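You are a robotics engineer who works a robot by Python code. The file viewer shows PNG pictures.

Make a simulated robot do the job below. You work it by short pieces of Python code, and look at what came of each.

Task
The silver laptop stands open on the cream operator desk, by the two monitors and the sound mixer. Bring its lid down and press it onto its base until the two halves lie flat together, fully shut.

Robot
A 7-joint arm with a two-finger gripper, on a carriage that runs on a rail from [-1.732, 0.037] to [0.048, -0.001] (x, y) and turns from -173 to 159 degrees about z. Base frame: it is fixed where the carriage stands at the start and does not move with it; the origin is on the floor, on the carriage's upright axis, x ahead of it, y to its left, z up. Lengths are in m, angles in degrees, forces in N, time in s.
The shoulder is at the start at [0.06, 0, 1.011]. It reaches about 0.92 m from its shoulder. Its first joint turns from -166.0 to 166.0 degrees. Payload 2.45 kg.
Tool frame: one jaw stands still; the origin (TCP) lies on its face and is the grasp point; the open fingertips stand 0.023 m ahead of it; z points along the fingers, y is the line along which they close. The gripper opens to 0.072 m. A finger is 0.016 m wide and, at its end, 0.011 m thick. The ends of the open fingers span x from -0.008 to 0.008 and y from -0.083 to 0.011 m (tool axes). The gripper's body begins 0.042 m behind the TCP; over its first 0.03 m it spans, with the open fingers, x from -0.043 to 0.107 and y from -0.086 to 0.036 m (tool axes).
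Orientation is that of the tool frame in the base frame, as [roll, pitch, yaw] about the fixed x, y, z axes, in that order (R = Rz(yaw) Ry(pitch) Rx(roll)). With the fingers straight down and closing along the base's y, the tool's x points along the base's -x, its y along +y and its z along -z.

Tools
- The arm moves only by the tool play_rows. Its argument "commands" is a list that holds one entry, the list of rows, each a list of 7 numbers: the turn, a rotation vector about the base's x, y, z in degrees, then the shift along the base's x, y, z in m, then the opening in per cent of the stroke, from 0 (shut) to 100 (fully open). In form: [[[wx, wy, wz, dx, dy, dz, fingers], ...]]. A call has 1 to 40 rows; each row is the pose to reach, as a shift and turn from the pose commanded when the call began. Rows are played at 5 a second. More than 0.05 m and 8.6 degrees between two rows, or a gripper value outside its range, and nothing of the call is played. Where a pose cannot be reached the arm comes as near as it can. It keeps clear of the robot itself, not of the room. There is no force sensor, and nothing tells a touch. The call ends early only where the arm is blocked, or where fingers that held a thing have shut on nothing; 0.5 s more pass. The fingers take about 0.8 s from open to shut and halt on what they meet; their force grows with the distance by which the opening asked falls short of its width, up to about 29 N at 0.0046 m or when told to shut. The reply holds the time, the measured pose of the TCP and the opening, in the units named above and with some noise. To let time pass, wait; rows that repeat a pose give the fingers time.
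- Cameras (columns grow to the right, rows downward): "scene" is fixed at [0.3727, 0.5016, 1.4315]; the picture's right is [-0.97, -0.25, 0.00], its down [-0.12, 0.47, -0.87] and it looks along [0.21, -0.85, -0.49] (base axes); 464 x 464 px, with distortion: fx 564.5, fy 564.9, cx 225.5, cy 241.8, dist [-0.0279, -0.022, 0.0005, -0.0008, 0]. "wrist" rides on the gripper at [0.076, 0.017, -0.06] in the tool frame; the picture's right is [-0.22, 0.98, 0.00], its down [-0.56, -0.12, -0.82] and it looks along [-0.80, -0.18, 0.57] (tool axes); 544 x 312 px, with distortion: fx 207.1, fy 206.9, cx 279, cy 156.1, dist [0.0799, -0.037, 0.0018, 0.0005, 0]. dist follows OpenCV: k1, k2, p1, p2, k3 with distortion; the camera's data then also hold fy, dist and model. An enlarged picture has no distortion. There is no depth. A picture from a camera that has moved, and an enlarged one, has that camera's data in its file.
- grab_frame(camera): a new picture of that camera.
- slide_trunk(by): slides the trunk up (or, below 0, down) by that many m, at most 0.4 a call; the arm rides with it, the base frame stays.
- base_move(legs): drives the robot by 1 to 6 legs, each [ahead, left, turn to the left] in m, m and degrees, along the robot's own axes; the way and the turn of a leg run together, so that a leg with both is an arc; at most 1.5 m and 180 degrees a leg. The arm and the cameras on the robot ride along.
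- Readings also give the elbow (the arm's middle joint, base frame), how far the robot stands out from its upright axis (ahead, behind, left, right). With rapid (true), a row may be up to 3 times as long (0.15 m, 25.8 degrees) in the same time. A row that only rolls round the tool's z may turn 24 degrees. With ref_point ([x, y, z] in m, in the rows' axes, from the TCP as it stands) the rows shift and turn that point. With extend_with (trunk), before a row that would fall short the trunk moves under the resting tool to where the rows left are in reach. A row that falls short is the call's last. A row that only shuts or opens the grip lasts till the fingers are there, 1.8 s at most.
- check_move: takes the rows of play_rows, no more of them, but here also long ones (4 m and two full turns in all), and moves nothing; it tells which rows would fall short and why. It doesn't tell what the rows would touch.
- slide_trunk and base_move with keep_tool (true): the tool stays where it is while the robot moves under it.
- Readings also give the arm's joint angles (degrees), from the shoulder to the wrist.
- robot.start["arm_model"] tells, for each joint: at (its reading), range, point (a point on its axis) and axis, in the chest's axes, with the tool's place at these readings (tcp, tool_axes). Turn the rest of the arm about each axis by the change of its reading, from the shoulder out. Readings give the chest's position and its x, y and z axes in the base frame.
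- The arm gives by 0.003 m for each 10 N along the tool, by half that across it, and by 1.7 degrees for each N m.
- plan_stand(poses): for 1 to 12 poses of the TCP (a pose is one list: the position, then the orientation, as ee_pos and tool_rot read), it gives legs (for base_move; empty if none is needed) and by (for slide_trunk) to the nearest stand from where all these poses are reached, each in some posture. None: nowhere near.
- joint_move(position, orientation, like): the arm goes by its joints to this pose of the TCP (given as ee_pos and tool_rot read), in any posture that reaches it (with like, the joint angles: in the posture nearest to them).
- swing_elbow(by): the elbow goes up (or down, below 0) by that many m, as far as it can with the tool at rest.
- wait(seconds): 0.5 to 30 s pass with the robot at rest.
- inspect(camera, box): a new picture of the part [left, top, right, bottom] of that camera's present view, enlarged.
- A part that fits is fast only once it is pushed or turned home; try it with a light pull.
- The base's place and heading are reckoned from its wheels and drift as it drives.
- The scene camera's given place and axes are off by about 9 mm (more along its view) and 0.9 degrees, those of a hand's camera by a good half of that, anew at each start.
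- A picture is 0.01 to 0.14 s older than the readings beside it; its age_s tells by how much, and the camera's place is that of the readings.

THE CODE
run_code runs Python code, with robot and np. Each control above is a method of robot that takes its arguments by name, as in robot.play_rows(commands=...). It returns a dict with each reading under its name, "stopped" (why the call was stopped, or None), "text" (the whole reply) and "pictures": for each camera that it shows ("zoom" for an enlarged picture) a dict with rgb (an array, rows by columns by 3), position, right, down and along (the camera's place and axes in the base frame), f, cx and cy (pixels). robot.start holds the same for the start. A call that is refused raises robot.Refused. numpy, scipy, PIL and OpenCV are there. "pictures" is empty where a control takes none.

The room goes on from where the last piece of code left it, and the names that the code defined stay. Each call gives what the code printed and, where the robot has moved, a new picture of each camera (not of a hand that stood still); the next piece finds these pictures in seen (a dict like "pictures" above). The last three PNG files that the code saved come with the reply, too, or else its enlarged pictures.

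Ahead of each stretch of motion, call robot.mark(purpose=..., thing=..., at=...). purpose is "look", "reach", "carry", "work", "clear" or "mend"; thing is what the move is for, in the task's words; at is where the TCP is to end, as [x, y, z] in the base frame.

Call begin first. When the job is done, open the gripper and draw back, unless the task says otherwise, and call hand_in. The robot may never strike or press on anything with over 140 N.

Request:
begin()

```text
The code runs in /workdir/runs/start0.
time_s: 0.0
ee_pos: [0.3097, -0.4064, 1.1912]
tool_rot: [180.0, 0.0, 179.9]
grip_width: 0.0721
joint angles: [80.1, 17.8, 29.3, 83.8, -38.1, 96.7, -79.9]
elbow: [0.1059, -0.1511, 1.3851]
trunk travel left (down, up): [-0.494, 0.096]
robot x, y, heading: [0.0022, -0.0019, 0.2]
stands out: [0.367, 1.944, 0.22, 0.492]
chest position: [0.0016, -0.0004, 1.0101]
chest axes: [[1.0, 0.0, 0.0], [0.0, 1.0, 0.0], [0.0, 0.0, 1.0]]
at 0 s; pictures: scene, wrist
```

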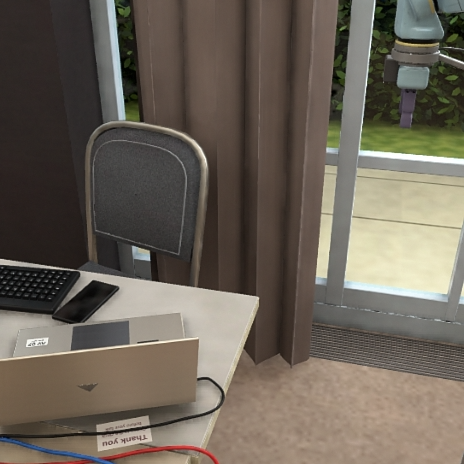

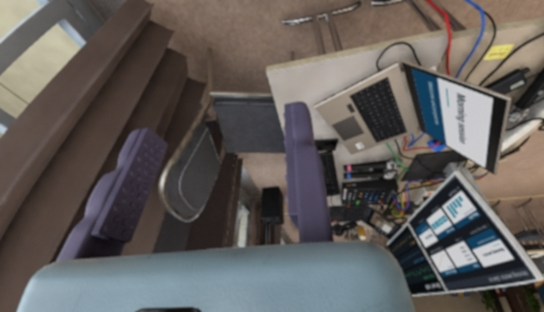

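```python
import json
s=robot.start
for k,v in s.items():
    if k!='pictures': print(k,v)
for c,p in s['pictures'].items():
    print(c,{k:v for k,v in p.items() if k!='rgb'})
from PIL import Image
def save(p,name,sc=1):
    im=Image.fromarray(p['rgb'])
    if sc!=1: im=im.resize((int(im.width*sc),int(im.height*sc)),Image.LANCZOS)
    im.save(name)
save(s['pictures']['scene'],'a.png',2)
save(s['pictures']['wrist'],'b.png',3)
r=robot.inspect(camera='scene',box=[0,230,234,464])
z1=r['pictures']['zoom']
print({k:v for k,v in z1.items() if k!='rgb'},z1['rgb'].shape)
save(z1,'c.png')
```

```text
stopped None
text time_s: 0.0
ee_pos: [0.3097, -0.4064, 1.1912]
tool_rot: [180.0, 0.0, 179.9]
grip_width: 0.0721
joint angles: [80.1, 17.8, 29.3, 83.8, -38.1, 96.7, -79.9]
elbow: [0.1059, -0.1511, 1.3851]
trunk travel left (down, up): [-0.494, 0.096]
robot x, y, heading: [0.0022, -0.0019, 0.2]
stands out: [0.367, 1.944, 0.22, 0.492]
chest position: [0.0016, -0.0004, 1.0101]
chest axes: [[1.0, 0.0, 0.0], [0.0, 1.0, 0.0], [0.0, 0.0, 1.0]]
time_s 0.0
ee_pos [0.3097, -0.4064, 1.1912]
tool_rot [180.0, 0.0, 179.9]
grip_width 0.0721
joint angles [80.1, 17.8, 29.3, 83.8, -38.1, 96.7, -79.9]
elbow [0.1059, -0.1511, 1.3851]
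trunk travel left (down, up) [-0.494, 0.096]
robot x, y, heading [0.0022, -0.0019, 0.2]
stands out [0.367, 1.944, 0.22, 0.492]
chest position [0.0016, -0.0004, 1.0101]
chest axes [[1.0, 0.0, 0.0], [0.0, 1.0, 0.0], [0.0, 0.0, 1.0]]
arm_model {'at': [80.09, 17.81, 29.28, 83.77, -38.05, 96.73, -79.88], 'range': [[-164.0, 164.0], [-84.0, 118.0], [-147.0, 147.0], [2.0, 147.0], [-164.0, 164.0], [-164.0, 164.0], [-172.0, 172.0]], 'point': [[0.06, 0.0, -0.1684], [0.06, 0.0, 0.0], [0.0664, -0.0367, 0.1159], [0.1053, -0.1504, 0.3762], [0.1697, -0.2378, 0.3968], [0.3078, -0.4058, 0.3611], [0.3078, -0.4059, 0.2911]], 'axis': [[0.0, 0.0, -1.0], [0.9851, 0.1721, 0.0], [0.0526, -0.3013, 0.9521], [0.7791, 0.6088, 0.1496], [0.6267, -0.7623, -0.1618], [0.853, 0.1512, -0.4996], [0.0007, -0.0001, -1.0]], 'slides': [False, False, False, False, False, False, False], 'tcp': [0.3079, -0.4059, 0.1795], 'tool_axes': [[-1.0, 0.001, -0.0007], [0.001, 1.0, -0.0001], [0.0007, -0.0001, -1.0]]}
scene {'position': array([0.3727, 0.5016, 1.4315]), 'right': array([-0.9695, -0.2452,  0.    ]), 'down': array([-0.1199,  0.4742, -0.8722]), 'along': array([ 0.2139, -0.8456, -0.4891]), 'f': 564.5, 'cx': 225.5, 'cy': 241.8, 'fy': 564.9, 'dist': array([-0.0279, -0.022 ,  0.0005, -0.0008,  0.    ]), 'model': 'radial', 'age_s': 0.044}
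wrist {'position': array([ 0.2315, -0.3883,  1.2504]), 'right': array([ 2.184e-01,  9.758e-01, -5.000e-04]), 'down': array([ 0.5588, -0.1246,  0.8199]), 'along': array([ 0.8001, -0.1794, -0.5725]), 'f': 207.1, 'cx': 279.0, 'cy': 156.1, 'fy': 206.9, 'dist': array([ 0.0799, -0.037 ,  0.0018,  0.0005,  0.    ]), 'model': 'radial', 'age_s': 0.037}
{'position': array([0.3727, 0.5016, 1.4315]), 'right': array([-0.9695, -0.2452,  0.    ]), 'down': array([-0.1199,  0.4742, -0.8722]), 'along': array([ 0.2139, -0.8456, -0.4891]), 'f': 1108.5, 'cx': 446.9, 'cy': 23.4, 'age_s': 0.044} (464, 464, 3)
at 0 s; pictures: a.png, b.png, c.png
```

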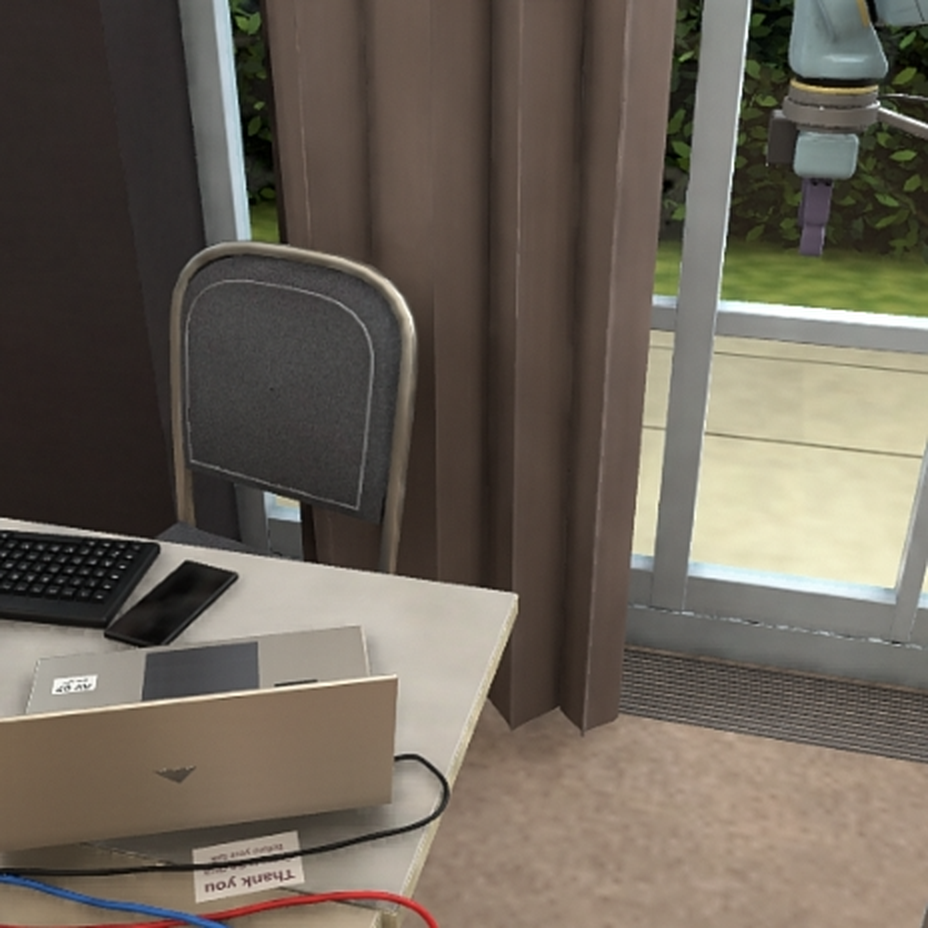

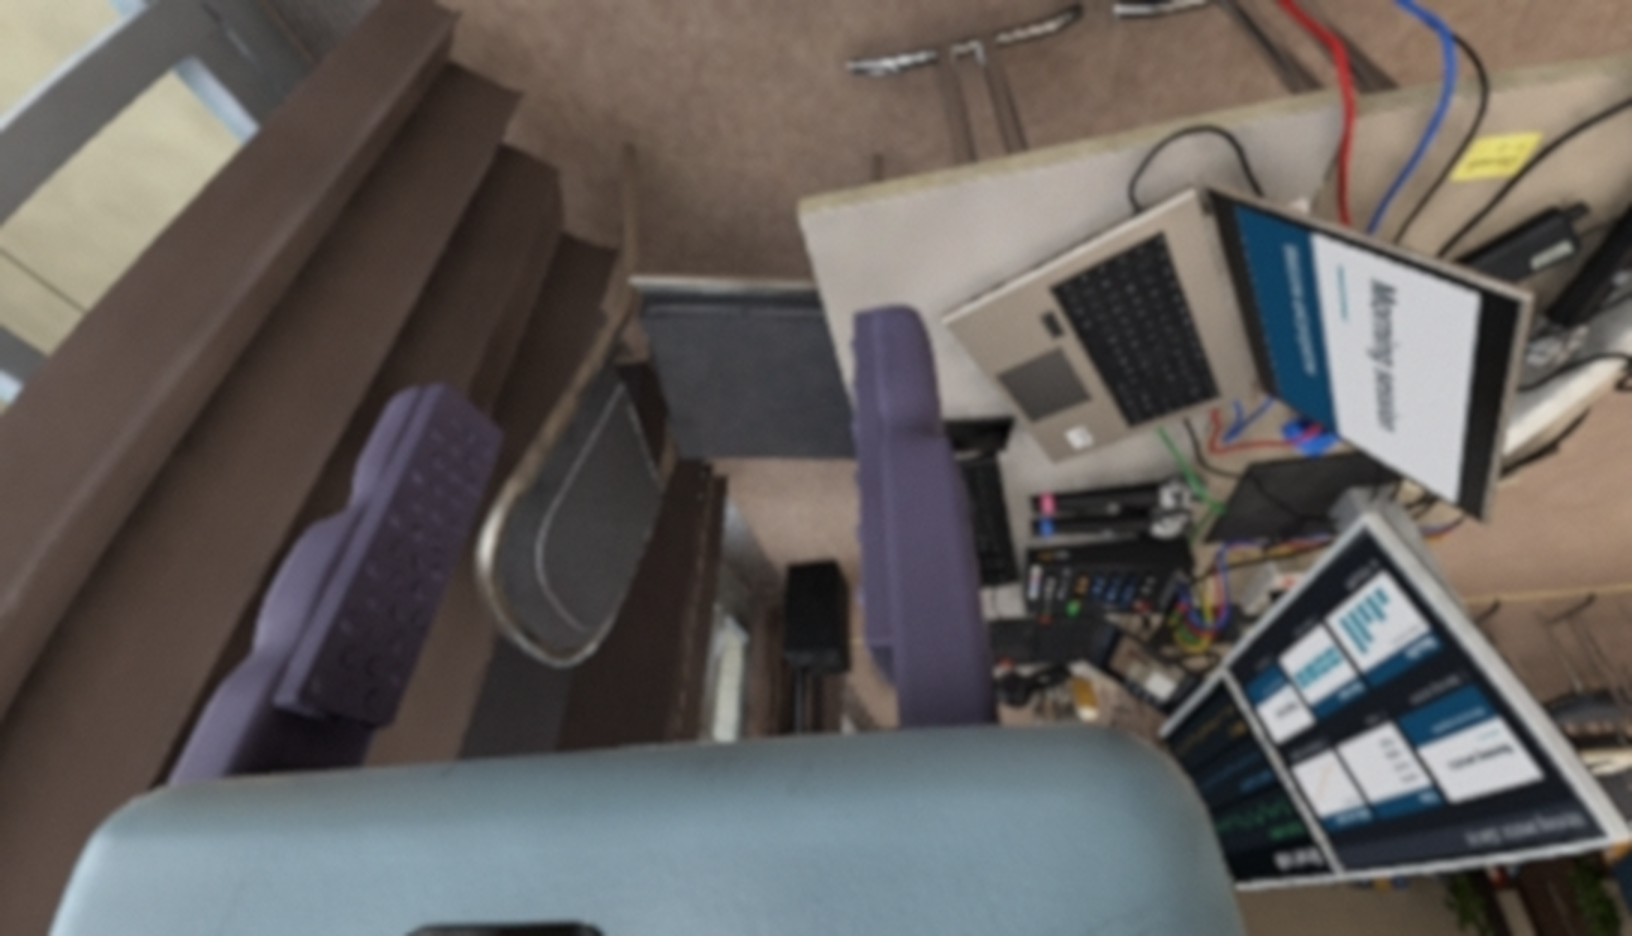

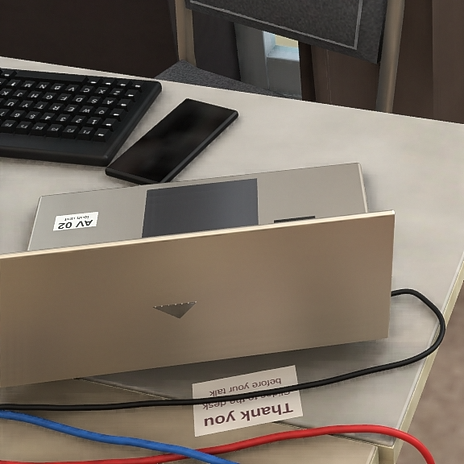

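```python
def insp(cam,box,name=None,sc=2):
    r=robot.inspect(camera=cam,box=box); z=r['pictures']['zoom']
    print(box,{k:v for k,v in z.items() if k!='rgb'},z['rgb'].shape)
    if name: save(z,name,sc)
    return z
w1=insp('wrist',[300,30,544,190],'a.png',2)
s1=insp('scene',[140,300,260,420],'b.png',2)
s2=insp('scene',[0,310,120,430],'c.png',2)
```

```text
[300, 30, 544, 190] {'position': array([ 0.2315, -0.3883,  1.2504]), 'right': array([ 2.184e-01,  9.758e-01, -5.000e-04]), 'down': array([ 0.5588, -0.1246,  0.8199]), 'along': array([ 0.8001, -0.1794, -0.5725]), 'f': 408.4, 'cx': -5.9, 'cy': 246.9, 'age_s': 0.037} (314, 544, 3)
[140, 300, 260, 420] {'position': array([0.3727, 0.5016, 1.4315]), 'right': array([-0.9695, -0.2452,  0.    ]), 'down': array([-0.1199,  0.4742, -0.8722]), 'along': array([ 0.2139, -0.8456, -0.4891]), 'f': 2175.2, 'cx': 330.3, 'cy': -224.2, 'age_s': 0.044} (464, 464, 3)
[0, 310, 120, 430] {'position': array([0.3727, 0.5016, 1.4315]), 'right': array([-0.9695, -0.2452,  0.    ]), 'down': array([-0.1199,  0.4742, -0.8722]), 'along': array([ 0.2139, -0.8456, -0.4891]), 'f': 2152.2, 'cx': 866.5, 'cy': -259.3, 'age_s': 0.044} (464, 464, 3)
at 0 s; pictures: a.png, b.png, c.png
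```

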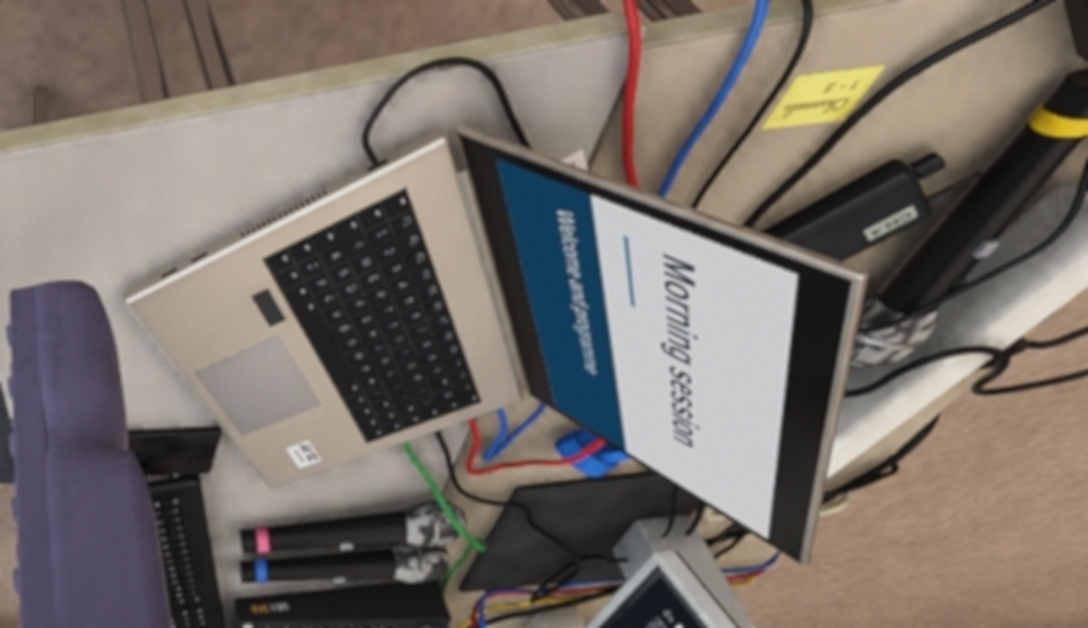

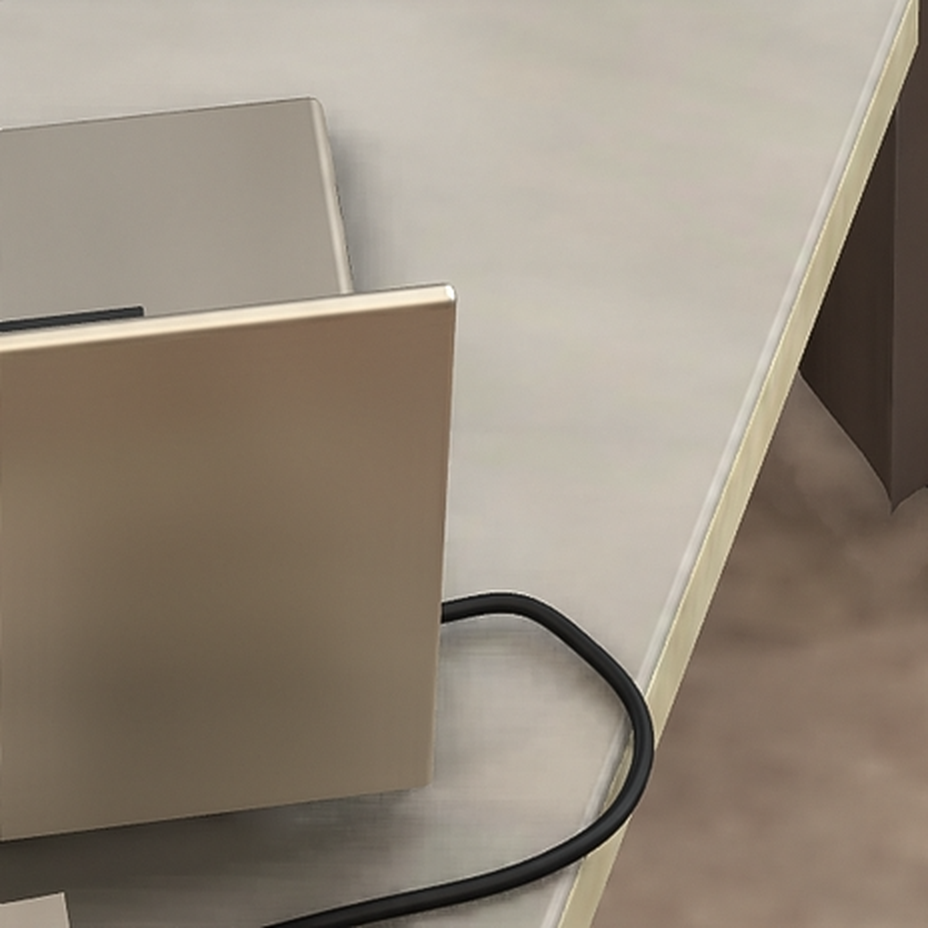

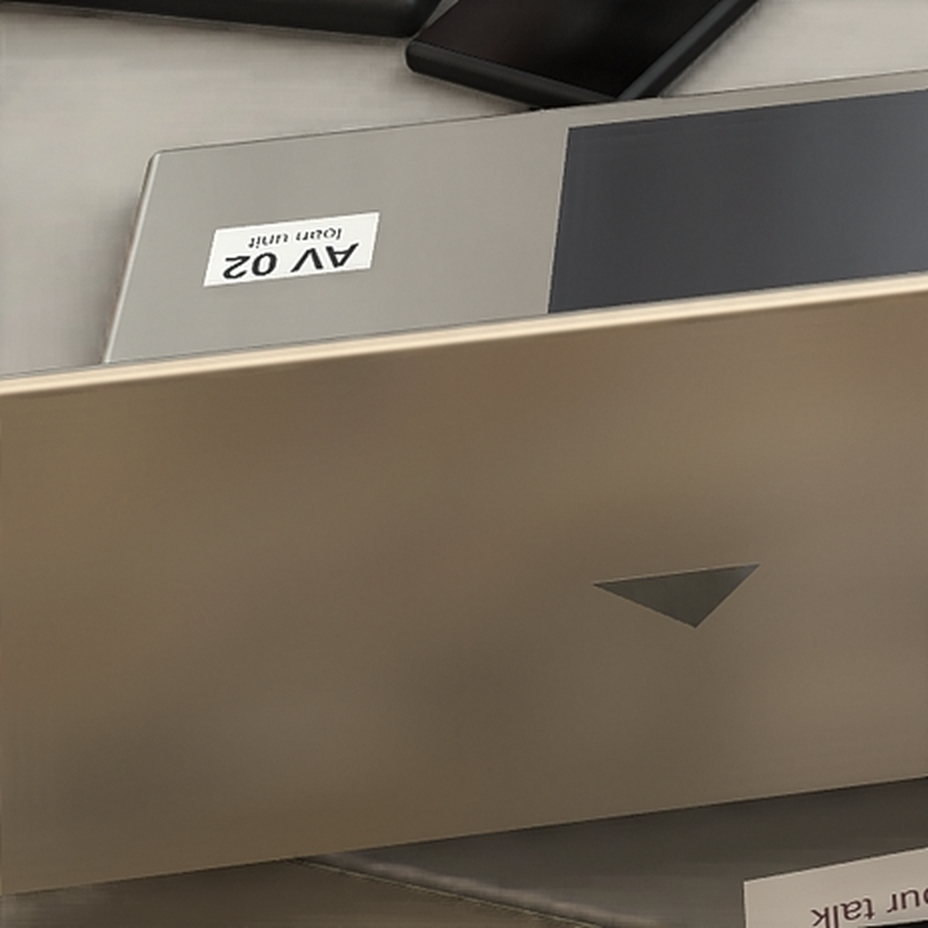

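```python
import cv2
np.set_printoptions(precision=4,suppress=True)
def ray(p,u,v):
    if 'dist' in p and p['dist'] is not None:
        K=np.array([[p['f'],0,p['cx']],[0,p['fy'],p['cy']],[0,0,1]])
        x,y=cv2.undistortPoints(np.array([[[u,v]]],float),K,np.array(p['dist']))[0,0]
    else:
        x=(u-p['cx'])/p['f'];y=(v-p['cy'])/p['f']
    d=x*np.array(p['right'])+y*np.array(p['down'])+np.array(p['along'])
    return np.array(p['position']),d/np.linalg.norm(d)
def R2(p,u,v,sc=2): return ray(p,(u+.5)/sc-.5,(v+.5)/sc-.5)
def tri(*rays):
    A=np.zeros((3,3));b=np.zeros(3)
    for o,d in rays:
        M=np.eye(3)-np.outer(d,d);A+=M;b+=M@o
    X=np.linalg.solve(A,b)
    return X,[round(float(np.linalg.norm(np.cross(X-o,d))),4) for o,d in rays]
def proj(p,X):
    d=np.array(X)-p['position'];z=d@p['along'];x=d@p['right']/z;y=d@p['down']/z
    if 'dist' in p:
        k1,k2,p1,p2,k3=p['dist'];r2=x*x+y*y;k=1+k1*r2+k2*r2*r2+k3*r2**3
        x,y=x*k+2*p1*x*y+p2*(r2+2*x*x),y*k+p1*(r2+2*y*y)+2*p2*x*y
        return np.array([p['f']*x+p['cx'],p['fy']*y+p['cy']])
    return np.array([p['f']*x+p['cx'],p['f']*y+p['cy']])
def onz(r,z): o,d=r; return o+d*(z-o[2])/d[2]
S0=s['pictures']['scene'];W0=s['pictures']['wrist']
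P={}
for n,a,b in [('A',R2(w1,127,300),R2(s1,318,98)),('B',R2(w1,272,487),R2(s2,153,152)),('C',R2(w1,863,276),R2(s1,455,288)),('D',R2(w1,457,128),R2(s1,432,785)),('st',R2(w1,302,455),R2(s2,292,249)),('desk',R2(W0,802,213,3),R2(S0,517,595))]:
    P[n],e=tri(a,b);print(n,P[n],e)
print(np.linalg.norm(P['A']-P['B']),np.linalg.norm(P['C']-P['D']),np.linalg.norm(P['A']-P['D']))
```

```text
A [ 0.6899 -0.3776  0.7472] [0.0024, 0.0024]
B [ 0.981  -0.2492  0.747 ] [0.0036, 0.0036]
C [ 0.5527 -0.0595  0.9596] [0.0025, 0.0025]
D [ 0.5916 -0.1532  0.7433] [0.0031, 0.0031]
st [ 0.9269 -0.2234  0.7481] [0.0048, 0.0048]
desk [ 0.552  -0.4941  0.7285] [0.0009, 0.0009]
0.3181897149220156 0.23885634034769626 0.24497332625914814
at 0 s; pictures: none, as the robot has not moved
```

```python
w2=insp('wrist',[305,50,435,125],'a.png',2)
w3=insp('wrist',[400,0,544,110],'b.png',2)
w4=insp('wrist',[340,120,544,312],'c.png',2)
```

```text
[305, 50, 435, 125] {'position': array([ 0.2315, -0.3883,  1.2504]), 'right': array([ 0.2184,  0.9758, -0.0005]), 'down': array([ 0.5588, -0.1246,  0.8199]), 'along': array([ 0.8001, -0.1794, -0.5725]), 'f': 875.8, 'cx': -101.2, 'cy': 441.7, 'age_s': 0.037} (314, 544, 3)
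[400, 0, 544, 110] {'position': array([ 0.2315, -0.3883,  1.2504]), 'right': array([ 0.2184,  0.9758, -0.0005]), 'down': array([ 0.5588, -0.1246,  0.8199]), 'along': array([ 0.8001, -0.1794, -0.5725]), 'f': 569.8, 'cx': -255.8, 'cy': 436.2, 'age_s': 0.037} (314, 544, 3)
[340, 120, 544, 312] {'position': array([ 0.2315, -0.3883,  1.2504]), 'right': array([ 0.2184,  0.9758, -0.0005]), 'down': array([ 0.5588, -0.1246,  0.8199]), 'along': array([ 0.8001, -0.1794, -0.5725]), 'f': 340.3, 'cx': 6.5, 'cy': 58.9, 'age_s': 0.037} (314, 544, 3)
at 0 s; pictures: a.png, b.png, c.png
```

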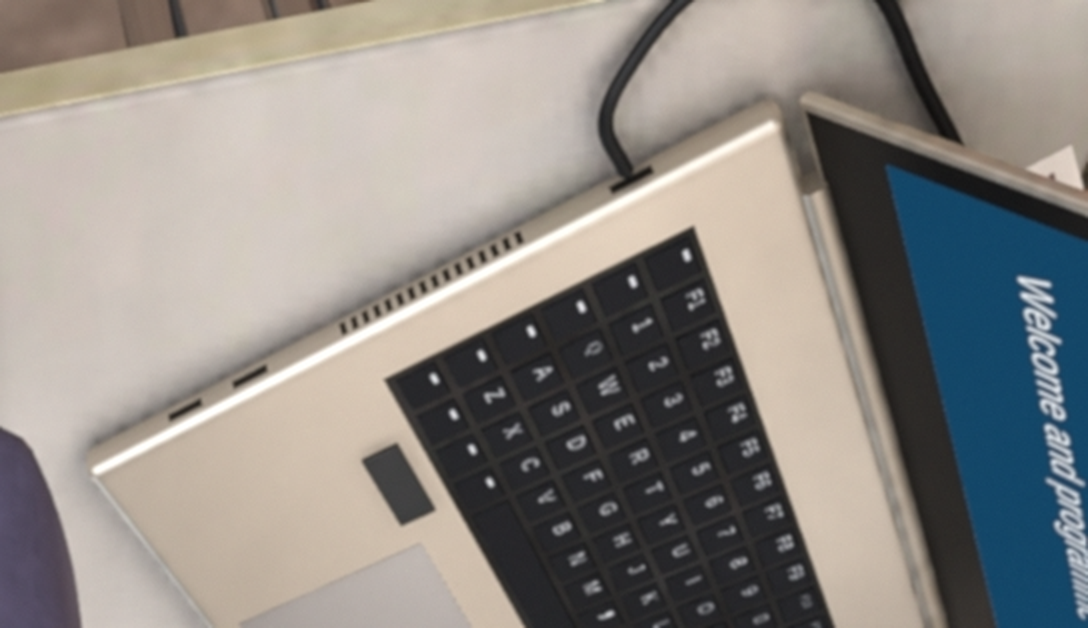

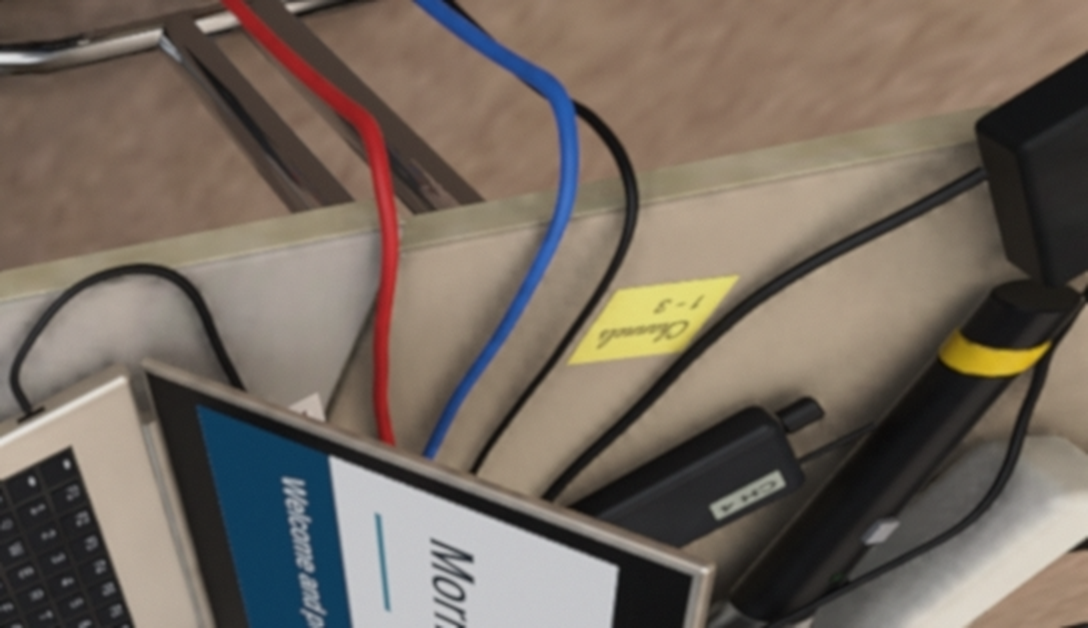

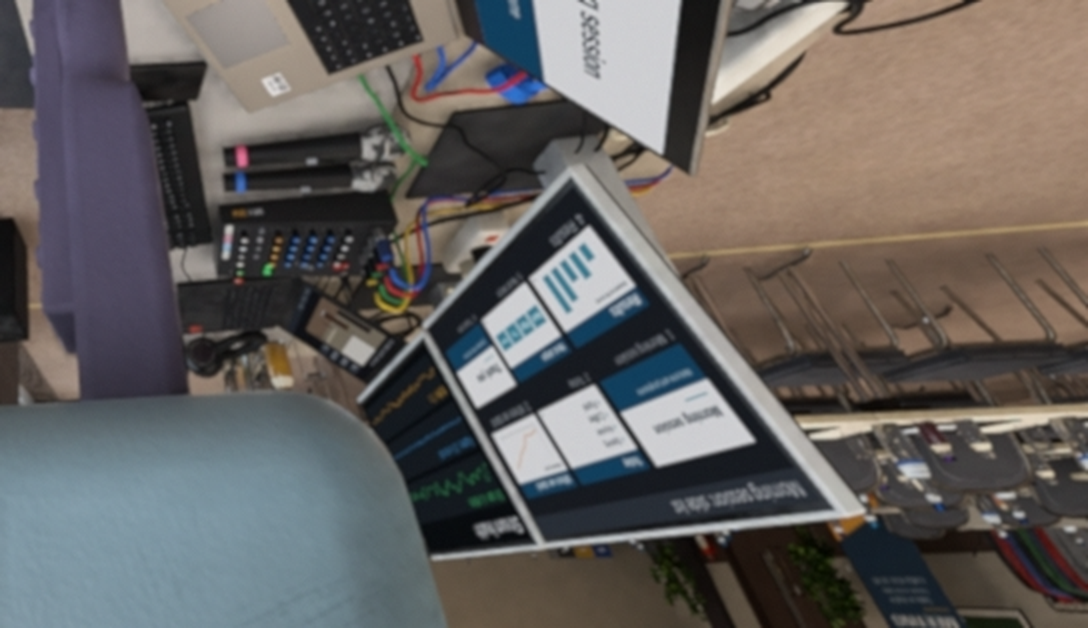

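```python
from scipy.spatial.transform import Rotation as Rot
from scipy.optimize import least_squares
for z in (0.8,0.85,0.9,0.95): print('mon bottom corner',onz(R2(w4,573,168),z))
print('stand corners',onz(R2(w4,408,195),.74),onz(R2(w4,455,110),.74))
o,d=R2(w4,845,517);print('top corner ray',[o+d*t for t in (0.7,0.8,0.9,1.0)])
print('base rear near',onz(R2(w2,780,120),.747),'front near',onz(R2(w2,92,470),.747),'barrel',onz(R2(w2,815,190),.749))
print('box',onz(R2(w3,980,170),.73),'mic',onz(R2(w3,1040,300),.75))
Z=np.array([0,0,1.])
def frame(yaw):
    a=np.radians(yaw);u=np.array([np.cos(a),np.sin(a),0]);return u,np.cross(u,Z)
def model(x):
    A=x[:3];u,f=frame(x[3]);W,Db=x[4],x[5]
    C=A-f*x[6]+Z*x[7];D=A-f*x[8]+Z*x[9]
    return dict(A=A,B=A+W*u,G=A-Db*f,H=A-Db*f+W*u,C=C,E=C+W*u,D=D)
obs=[('A',R2(w2,91,468)),('A',R2(s1,320,97)),('B',R2(w1,272,487)),('B',R2(s2,151,152)),('G',R2(w2,780,118)),('C',R2(w3,712,568)),('C',R2(s1,456,292)),('E',R2(w1,808,563)),('D',R2(w2,805,93)),('D',R2(s1,432,785))]
def res(x):
    m=model(x);return np.concatenate([np.cross(m[n]-o,d) for n,(o,d) in obs])
fit=least_squares(res,[*P['A'],24,.32,.23,.34,.21,.245,0]);print(fit.x,np.abs(fit.fun).max());print(model(fit.x))
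```

```text
mon bottom corner [1.1274 0.1504 0.8   ]
mon bottom corner [1.0279 0.0906 0.85  ]
mon bottom corner [0.9285 0.0308 0.9   ]
mon bottom corner [ 0.829 -0.029  0.95 ]
stand corners [1.283  0.0071 0.74  ] [1.0503 0.0103 0.74  ]
top corner ray [array([0.8111, 0.0023, 1.2118]), array([0.8939, 0.0581, 1.2063]), array([0.9767, 0.114 , 1.2008]), array([1.0595, 0.1698, 1.1953])]
base rear near [ 0.5988 -0.16    0.747 ] front near [ 0.6944 -0.3793  0.747 ] barrel [ 0.6256 -0.1445  0.749 ]
box [0.589  0.1781 0.73  ] mic [0.6461 0.2269 0.75  ]
[ 0.6893 -0.3771  0.7474 23.4117  0.3194  0.2352  0.3457  0.2124  0.2449
 -0.0048] 0.003329281678627616
{'A': array([ 0.6893, -0.3771,  0.7474]), 'B': array([ 0.9824, -0.2502,  0.7474]), 'G': array([ 0.5959, -0.1613,  0.7474]), 'H': array([ 0.889 , -0.0344,  0.7474]), 'C': array([ 0.552 , -0.0599,  0.9598]), 'E': array([0.8451, 0.067 , 0.9598]), 'D': array([ 0.592 , -0.1524,  0.7426])}
at 0 s; pictures: none, as the robot has not moved
```

```python
u,f=frame(fit.x[3]);A=fit.x[:3]
H0=A-0.242*f+0.001*Z
def toolR(t,tu):
    R0=np.column_stack([-u,-f,-Z])
    # lean fingers toward f by t, then toward u by tu
    return Rot.from_rotvec(-f*np.radians(tu)).as_matrix()@Rot.from_rotvec(-u*np.radians(t)).as_matrix()@R0
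print(toolR(30,10)[:,2]@np.column_stack([u,f,Z]))
tipc=np.array([[x,y,0.023] for x in(-.008,.008) for y in(-.011,.011)])
def lidpose(th,t,tu,gap=0.,r=0.21,uc=0.12,off=0.006):
    a=np.radians(th);sv=np.cos(a)*f+np.sin(a)*Z;n=-np.sin(a)*f+np.cos(a)*Z
    R=toolR(t,tu);c=(tipc-[0,0,.023])@R.T
    tip=H0+uc*u+r*sv+(off+gap-(c@n).min())*n
    return tip-R[:,2]*0.023,R
def eul(e): return Rot.from_euler('xyz',e,degrees=True).as_matrix()
cmd=[np.array(s['ee_pos']),eul(s['tool_rot'])]
def rows(poses,g=0):
    out=[]
    for i,(p,R) in enumerate(poses):
        gi=g[i] if hasattr(g,'__len__') else g
        out.append([*map(float,np.degrees(Rot.from_matrix(R@cmd[1].T).as_rotvec())),*map(float,p-cmd[0]),float(gi)])
    return out
for uc,te,tue in [(0.12,32,8),(0.14,35,10),(0.16,35,10),(0.12,30,0),(0.10,25,5)]:
    pre=lidpose(115,42,0,gap=0.04,uc=uc)
    ps=[(pre[0]+[-.02,-.05,.12],pre[1]),pre]+[lidpose(th,te+(42-te)*th/115,tue*(1-th/115),uc=uc) for th in np.linspace(115,-2,12)]
    r=robot.check_move(commands=[rows(ps)])
    w=ps[-1][0]-0.1816*ps[-1][1][:,2]
    print(uc,te,tue,ps[-1][0],np.linalg.norm(w-[.06,0,1.011]),r['text'])
print(pre[0])
```

```text
[-0.1504  0.5    -0.8529]
0.12 32 8 [ 0.7846 -0.2882  0.7736] 0.736976767725124 every row is in reach
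0.14 35 10 [ 0.8031 -0.2791  0.7735] 0.7518583586991731 would fall short: row 13, 14 (row 13: the arm is stretched; short by 0.012 m and 0.0 degrees; no clear posture reaches the last pose from here; it does with the tool turned by [-10.0, -23.0, 16.0] degrees about the base axes; with extend_with the robot looks for a place from which the rows are in reach)
0.16 35 10 [ 0.8214 -0.2711  0.7735] 0.7678432503574464 would fall short: row 12, 13, 14 (row 12: the arm is stretched; short by 0.025 m and 1.0 degrees; no clear posture reaches the last pose from here; with extend_with the robot looks for a place from which the rows are in reach)
0.12 30 0 [ 0.7823 -0.2899  0.7728] 0.7215197094160584 every row is in reach
0.1 25 5 [ 0.7664 -0.2987  0.7735] 0.7285635982747098 every row is in reach
[0.6232 0.0272 0.9319]
at 0 s; pictures: scene, wrist
```

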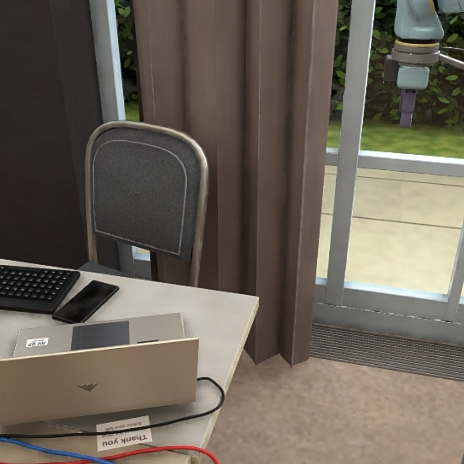

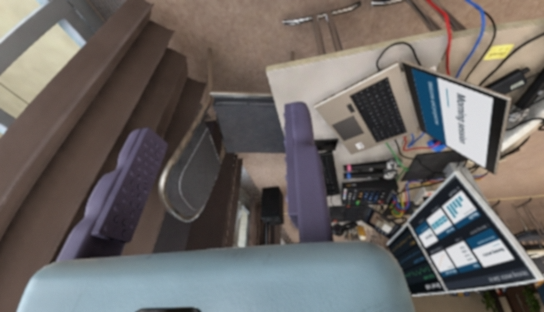

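```python
def toolR(t,tu):
    R0=np.column_stack([-u,-f,-Z])
    return Rot.from_rotvec(f*np.radians(tu)).as_matrix()@Rot.from_rotvec(-u*np.radians(t)).as_matrix()@R0
print(toolR(30,10)[:,2]@np.column_stack([u,f,Z]))
body=np.array([[x,y,z] for x in np.linspace(-.043,.107,8) for y in np.linspace(-.086,.036,8) for z in(-.042,-.072)])
fing=np.array([[x,y,z] for x in(-.008,.008) for y in(-.011,.011) for z in np.linspace(-.042,.023,8)])
def liddist(pts,th):
    a=np.radians(th);sv=np.cos(a)*f+np.sin(a)*Z;n=-np.sin(a)*f+np.cos(a)*Z
    q=(pts-H0)@np.column_stack([u,sv,n]);lo=np.array([0,0,0]);hi=np.array([.32,.238,.006])
    return np.linalg.norm(np.maximum(0,np.maximum(lo-q,q-hi)),axis=1).min()
for uc,te,tue in [(0.12,30,8),(0.13,30,8),(0.14,32,10),(0.16,32,10)]:
    p,R=lidpose(0,te,tue,uc=uc)
    w=p-0.1816*R[:,2]
    print(uc,te,tue,p,np.linalg.norm(w-[.06,0,1.011]),'body clr',liddist(p+body@R.T,0))
UC=0.135
pre=lidpose(115,42,0,gap=0.03,uc=UC)
from scipy.spatial.transform import Slerp
def bez(Ps,t):
    Ps=[np.array(p) for p in Ps]
    while len(Ps)>1: Ps=[a*(1-t)+b*t for a,b in zip(Ps,Ps[1:])]
    return Ps[0]
def curve(Ps,R0,R1,N,rend=1.):
    ts=np.linspace(0,1,400);pts=np.array([bez(Ps,t) for t in ts]);L=np.r_[0,np.cumsum(np.linalg.norm(np.diff(pts,axis=0),axis=1))]
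    v=np.minimum(1,np.minimum((np.arange(N)+.7)/3,(N-np.arange(N)-.3)/4));fr=np.cumsum(v)/v.sum()
    sl=Slerp([0,1],Rot.from_matrix([R0,R1]))
    return [(bez(Ps,np.interp(k*L[-1],L,ts)),sl(min(1,k/rend)).as_matrix()) for k in fr]
app=curve([cmd[0],[0.45,-0.17,1.16],pre[0]-0.05*f+0.16*Z,pre[0]],cmd[1],pre[1],20,0.95)
prev=cmd[0]
for p,R in app:
    print(p,round(np.linalg.norm(p-prev),3),round(liddist(p+body@R.T,115),3),round(liddist(p+fing@R.T,115),3));prev=p
arc=[lidpose(th,30+12*th/115,9*(1-th/115),uc=UC) for th in np.linspace(115,-2,14)]
print([round(liddist(p+body@R.T,th),3) for (p,R),th in zip(arc,np.linspace(115,-2,14))])
print(robot.check_move(commands=[rows(app+arc)])['text'])
```

```text
[ 0.1504  0.5    -0.8529]
0.12 30 8 [ 0.7796 -0.2906  0.7807] 0.7017097609432685 body clr 0.029587336911322988
0.13 30 8 [ 0.7888 -0.2867  0.7807] 0.7091943054621267 body clr 0.029587336911322988
0.14 32 10 [ 0.7971 -0.2823  0.7807] 0.709087608744416 body clr 0.02404779751522513
0.16 32 10 [ 0.8155 -0.2744  0.7807] 0.7243661986760456 body clr 0.02404779751522513
[ 0.3144 -0.3985  1.1901] 0.009 0.447 0.447
[ 0.3259 -0.3794  1.1875] 0.022 0.426 0.427
[ 0.3444 -0.3493  1.183 ] 0.036 0.394 0.394
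[ 0.3653 -0.316   1.1775] 0.04 0.36 0.358
[ 0.3865 -0.2831  1.1715] 0.04 0.326 0.322
[ 0.408  -0.2505  1.1649] 0.04 0.294 0.287
[ 0.4298 -0.2182  1.1575] 0.04 0.264 0.253
[ 0.4518 -0.1863  1.1493] 0.04 0.237 0.22
[ 0.4741 -0.1549  1.1401] 0.04 0.213 0.189
[ 0.4967 -0.124   1.1296] 0.04 0.194 0.159
[ 0.5194 -0.0939  1.1177] 0.04 0.18 0.134
[ 0.5424 -0.0646  1.104 ] 0.04 0.168 0.115
[ 0.5654 -0.0367  1.0879] 0.04 0.158 0.1
[ 0.5883 -0.0107  1.0687] 0.04 0.146 0.085
[0.6107 0.0121 1.0453] 0.04 0.133 0.069
[0.6313 0.0296 1.0165] 0.04 0.115 0.051
[0.6469 0.0378 0.9845] 0.037 0.092 0.029
[0.6548 0.0375 0.959 ] 0.027 0.071 0.026
[0.658  0.0346 0.9428] 0.017 0.057 0.029
[0.6589 0.0328 0.9361] 0.007 0.05 0.03
[np.float64(0.041), np.float64(0.043), np.float64(0.045), np.float64(0.047), np.float64(0.048), np.float64(0.05), np.float64(0.051), np.float64(0.053), np.float64(0.054), np.float64(0.055), np.float64(0.05), np.float64(0.043), np.float64(0.035), np.float64(0.026)]
every row is in reach
at 0 s; pictures: scene, wrist
```

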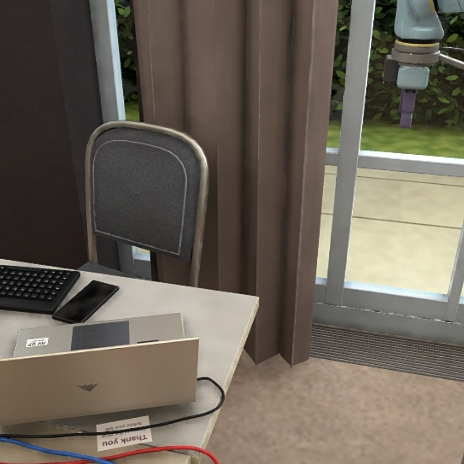

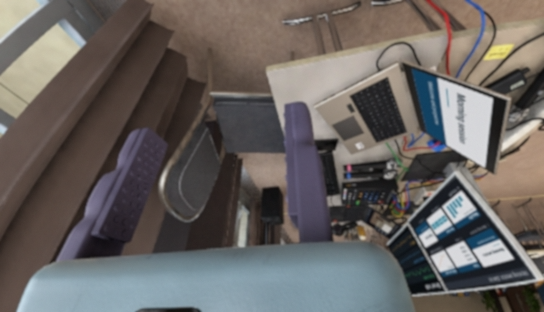

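```python
pre=lidpose(115,42,0,gap=0.033,uc=UC)
app=curve([cmd[0],[0.45,-0.17,1.16],pre[0]-0.06*f+0.15*Z,pre[0]],cmd[1],pre[1],20,0.95)
def play(poses,g=0,**k):
    r=robot.play_rows(commands=[rows(poses,g)],**k)
    print(r['text']);print('stopped',r['stopped'])
    cmd[0],cmd[1]=poses[-1][0].copy(),poses[-1][1].copy()
    print('err',np.array(r['ee_pos'])-cmd[0],np.degrees(Rot.from_matrix(eul(r['tool_rot'])@cmd[1].T).as_rotvec()))
    return r
robot.mark(purpose='reach',thing='lid of the silver laptop',at=[float(x) for x in pre[0]])
r1=play(app,[max(0,100-12.5*(i+1)) for i in range(20)])
```

```text
time_s: 4.5
ee_pos: [0.6581, 0.0351, 0.9359]
tool_rot: [-137.8, 0.0, -156.6]
grip_width: 0.0
joint angles: [4.2, 48.6, 31.0, 90.3, -97.8, 82.5, 14.4]
elbow: [0.387, -0.0055, 1.2543]
joints allow a turn about the tool's z of: [160.0, -180.0]
trunk travel left (down, up): [-0.494, 0.096]
robot x, y, heading: [0.0022, -0.0019, 0.2]
stands out: [0.69, 1.944, 0.219, 0.218]
chest position: [0.0016, -0.0006, 1.0096]
chest axes: [[1.0, 0.0, 0.0], [0.0, 1.0, 0.0003], [0.0, -0.0003, 1.0]]
stopped None
err [ 0.0003 -0.0002  0.001 ] [-0.1835 -0.0794 -0.0117]
at 4 s; pictures: scene, wrist
```

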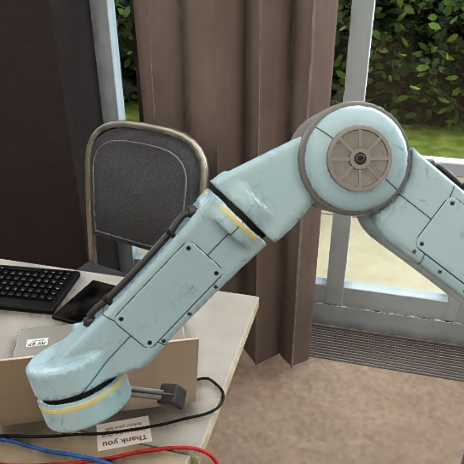

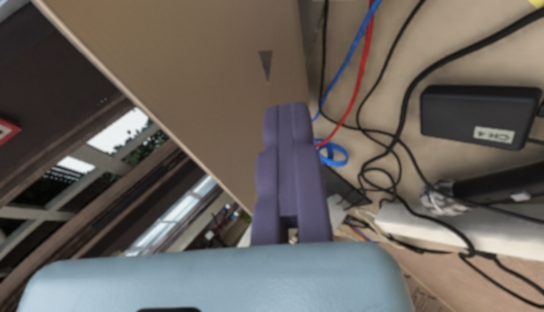

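```python
from PIL import ImageDraw
W1=seen['wrist'];S1=seen['scene']
def overlay(p,th,name,sc=3,extra=[]):
    im=Image.fromarray(p['rgb']).resize((p['rgb'].shape[1]*sc,p['rgb'].shape[0]*sc),Image.LANCZOS);d=ImageDraw.Draw(im)
    a=np.radians(th);sv=np.cos(a)*f+np.sin(a)*Z;n=-np.sin(a)*f+np.cos(a)*Z
    lid=[H0+.006*n+uu*u+ss*sv for uu,ss in[(0,-.005),(0,.236),(.3194,.236),(.3194,-.005)]]
    base=[A,A+.3194*u,A+.3194*u-.235*f,A-.235*f]
    for poly,c in((lid,'red'),(base,'lime')):
        for a_,b_ in zip(poly,poly[1:]+poly[:1]):
            for t in np.linspace(0,1,50):
                X=a_+(b_-a_)*t;dd=X-p['position']
                if dd@p['along']/np.linalg.norm(dd)>.55:
                    x,y=(proj(p,X)+.5)*sc-.5;d.ellipse([x-1.5,y-1.5,x+1.5,y+1.5],fill=c)
    im.save(name)
overlay(W1,114.7,'a.png')
w5=insp('wrist',[180,20,360,230],'b.png')
print({k:v for k,v in W1.items() if k!='rgb'})
```

```text
[180, 20, 360, 230] {'position': array([0.5669, 0.0513, 0.9701]), 'right': array([-0.0892,  0.751 , -0.6542]), 'down': array([0.3331, 0.6415, 0.6909]), 'along': array([ 0.9387, -0.1563, -0.3075]), 'f': 314.7, 'cx': 285.2, 'cy': 202.3, 'age_s': 0.017} (314, 544, 3)
{'position': array([0.5669, 0.0513, 0.9701]), 'right': array([-0.0892,  0.751 , -0.6542]), 'down': array([0.3331, 0.6415, 0.6909]), 'along': array([ 0.9387, -0.1563, -0.3075]), 'f': 207.1, 'cx': 279.0, 'cy': 156.1, 'fy': 206.9, 'dist': array([ 0.0799, -0.037 ,  0.0018,  0.0005,  0.    ]), 'model': 'radial', 'age_s': 0.017}
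at 4 s; pictures: a.png, b.png
```

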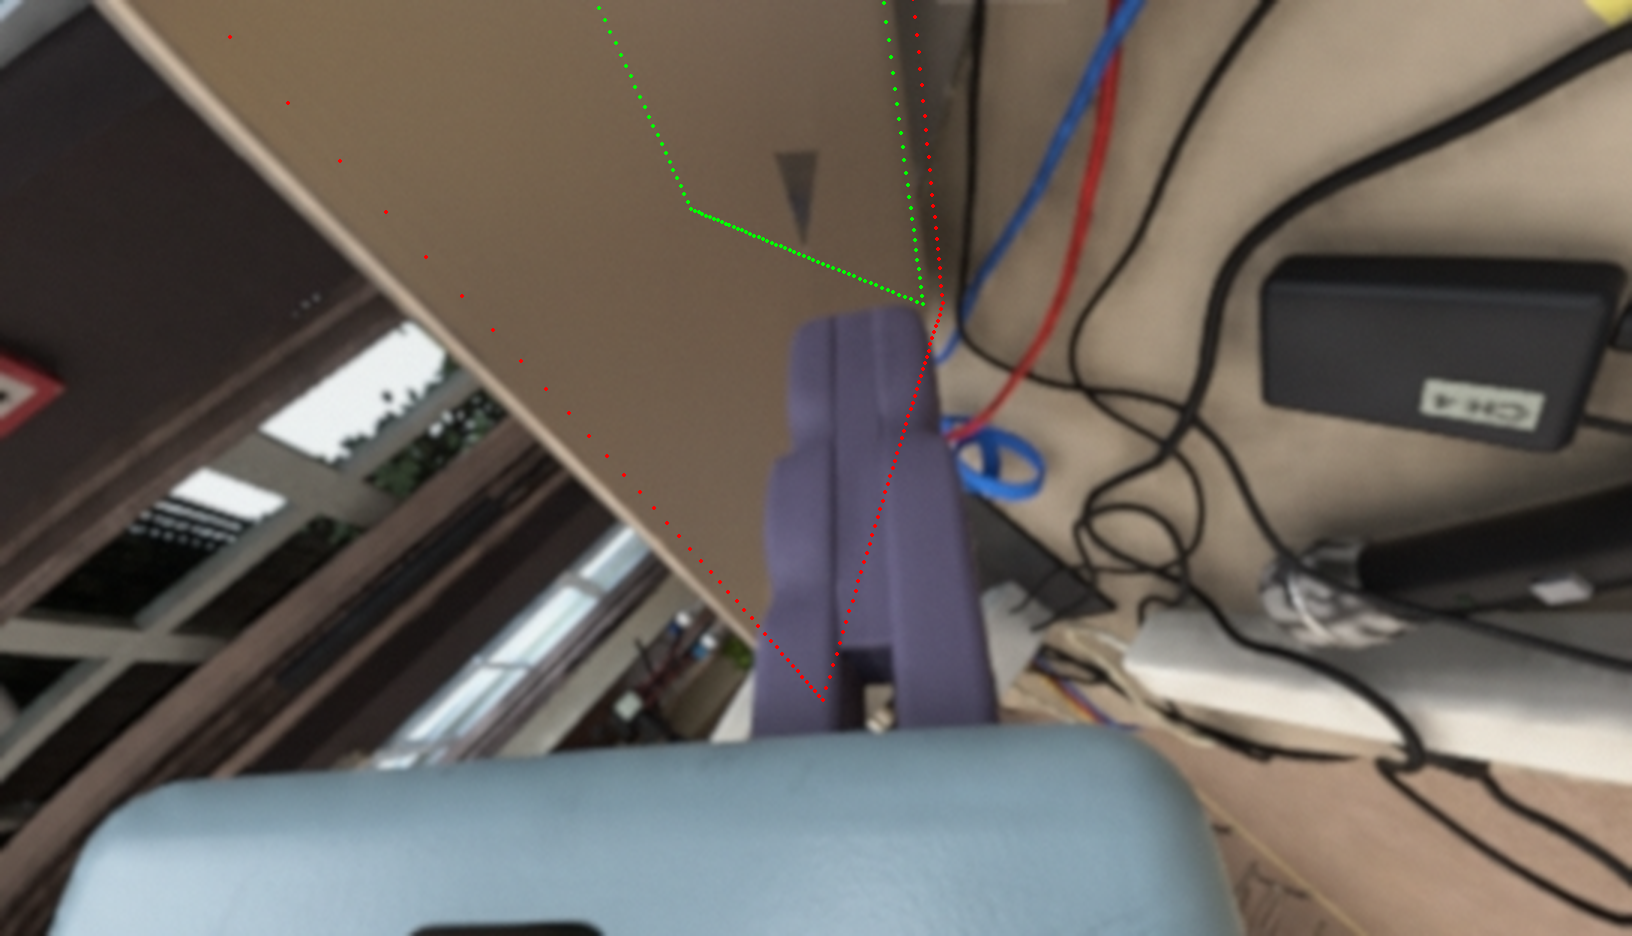

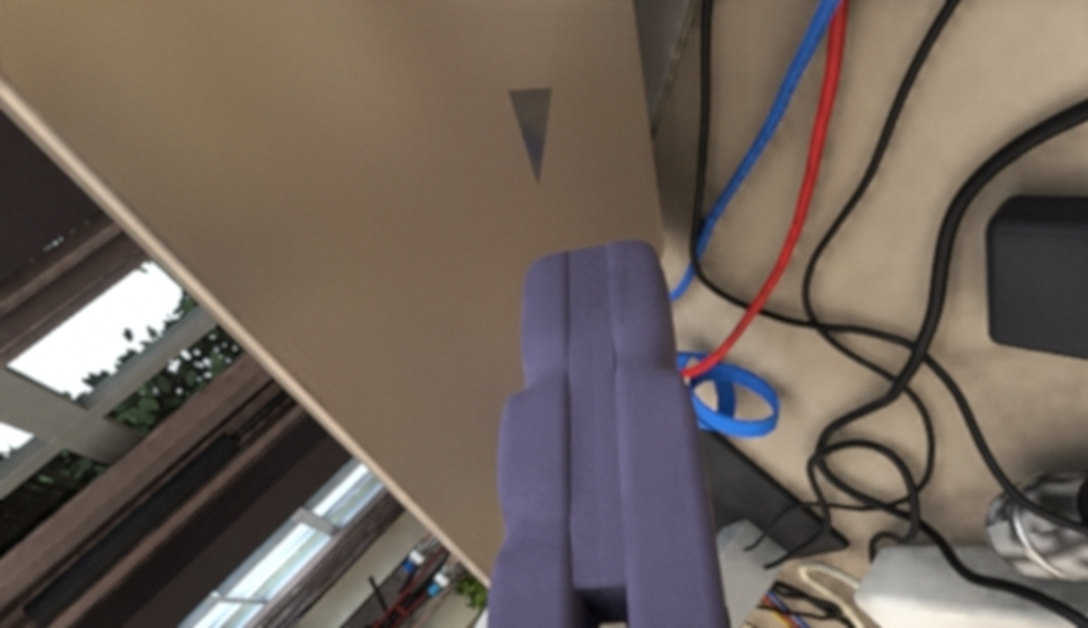

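```python
T0=(np.array(s['ee_pos']),eul(s['tool_rot']));T1=(np.array(r1['ee_pos']),eul(r1['tool_rot']))
def corr(rr,T,c):
    o,d=rr
    if T is None: return o+c[0:3],Rot.from_rotvec(c[3:6]).apply(d)
    R=T[1];return o+R@c[6:9],Rot.from_rotvec(R@c[9:12]).apply(d)
def model2(x):
    m=model(x);uu,ff=frame(x[3]);m['F']=m['D']+x[4]*uu
    sv=(m['C']-m['D']);sv/=np.linalg.norm(sv);mid=m['D']+x[4]/2*uu
    m['l1']=mid+x[10]*sv-x[11]*uu;m['l2']=mid+x[10]*sv+x[11]*uu;m['l3']=mid+x[12]*sv
    m['ch']=x[13:16];m['st']=np.r_[x[16:18],x[2]];m['desk']=x[18:21]
    m['tip0']=T0[0]+T0[1]@[0,.008,.023]
    return m
OB=[('A',R2(w2,91,468),T0),('A',R2(s1,320,97),None),('B',R2(w1,272,487),T0),('B',R2(s2,151,152),None),('G',R2(w2,780,118),T0),('C',R2(w3,712,568),T0),('C',R2(s1,456,294),None),('E',R2(w1,808,563),T0),('D',R2(w2,807,92),T0),('D',R2(s1,432,785),None),
('l1',R2(s2,760,564),None),('l2',R2(s2,592,584),None),('l3',R2(s2,696,628),None),('l1',R2(w5,509,90),T1),('l2',R2(w5,539,186),T1),('l3',R2(w5,551,89),T1),
('ch',R2(w3,747,497),T0),('ch',R2(W1,1482,405,3),T1),('st',R2(w1,302,455),T0),('st',R2(s2,292,249),None),('desk',R2(W0,802,213,3),T0),('desk',R2(S0,517,595),None),('tip0',R2(S0,812,255),None)]
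LN=[('C','E',R2(W1,118,0,3),T1),('C','E',R2(w5,490,580),T1),('D','F',R2(w5,633,0),T1),('D','F',R2(w5,663,250),T1)]
sig=np.r_[[.006]*3,[np.radians(.6)]*3,[.0035]*3,[np.radians(.35)]*3]
def res2(x):
    m=model2(x);c=x[21:];out=[]
    for n,rr,T in OB:
        o,d=corr(rr,T,c);v=m[n]-o;out+=list(np.cross(v/np.linalg.norm(v),d)/(.0012 if T is None else .003))
    for a,b,rr,T in LN:
        o,d=corr(rr,T,c);nn=np.cross(m[a]-o,m[b]-o);out.append(nn@d/np.linalg.norm(nn)/.005)
    return np.r_[out,c/sig]
x0=np.r_[fit.x,.13,.017,.11,.69,.12,.76,P['st'][:2],P['desk'],np.zeros(12)]
fit2=least_squares(res2,x0,x_scale='jac');print(fit2.x,fit2.cost);print(np.sqrt(np.diag(np.linalg.inv(fit2.jac.T@fit2.jac)))[:10]);print(model2(fit2.x));print(np.round(fit2.fun,1))
```

```text
[ 0.6942 -0.3786  0.7564 23.5443  0.3219  0.237   0.3477  0.2095  0.2466
 -0.0054  0.1273  0.0161  0.0999  0.7328  0.1599  0.7637  0.9333 -0.2239
  0.5557 -0.493   0.7387  0.0002  0.004   0.012  -0.0001 -0.0082 -0.0012
 -0.0001  0.0002 -0.0008 -0.0006 -0.0086 -0.0007] 7.079406807781428
[0.0025 0.0028 0.0026 0.2603 0.0018 0.0028 0.0023 0.0022 0.0023 0.0025]
{'A': array([ 0.6942, -0.3786,  0.7564]), 'B': array([ 0.9893, -0.25  ,  0.7564]), 'G': array([ 0.5995, -0.1613,  0.7564]), 'H': array([ 0.8946, -0.0327,  0.7564]), 'C': array([ 0.5553, -0.0598,  0.9659]), 'E': array([0.8504, 0.0688, 0.9659]), 'D': array([ 0.5957, -0.1525,  0.751 ]), 'F': array([ 0.8908, -0.0239,  0.751 ]), 'l1': array([ 0.7069, -0.045 ,  0.8661]), 'l2': array([ 0.7364, -0.0321,  0.8661]), 'l3': array([ 0.7263, -0.0492,  0.8413]), 'ch': array([0.7328, 0.1599, 0.7637]), 'st': array([ 0.9333, -0.2239,  0.7564]), 'desk': array([ 0.5557, -0.493 ,  0.7387]), 'tip0': array([ 0.3097, -0.3984,  1.1682])}
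[-0.1  0.3 -0.1 -0.2 -0.1  0.   0.2  0.1  0.4 -0.1  0.2 -0.3 -0.2  0.4
  0.  -0.  -0.1 -0.2 -0.4 -0.3  0.2 -0.1  0.2  0.  -0.3  0.3 -0.1 -0.5
  0.  -0.2  0.4 -0.1  0.4  0.2  0.4 -0.2  0.4  0.3 -0.  -0.   0.  -0.1
  0.2 -0.2  0.5 -0.2 -0.2 -0.1  0.1 -0.5 -0.5  0.   0.2  0.1  0.2 -0.8
  0.   0.   0.2 -0.2  0.3  1.  -0.  -0.5 -0.4  0.5  0.6  0.  -0.2  0.2
 -0.7 -0.2  0.5  0.   0.7  2.  -0.  -0.8 -0.1 -0.   0.1 -0.2 -0.1 -1.4
 -0.1]
at 4 s; pictures: none, as the robot has not moved
```

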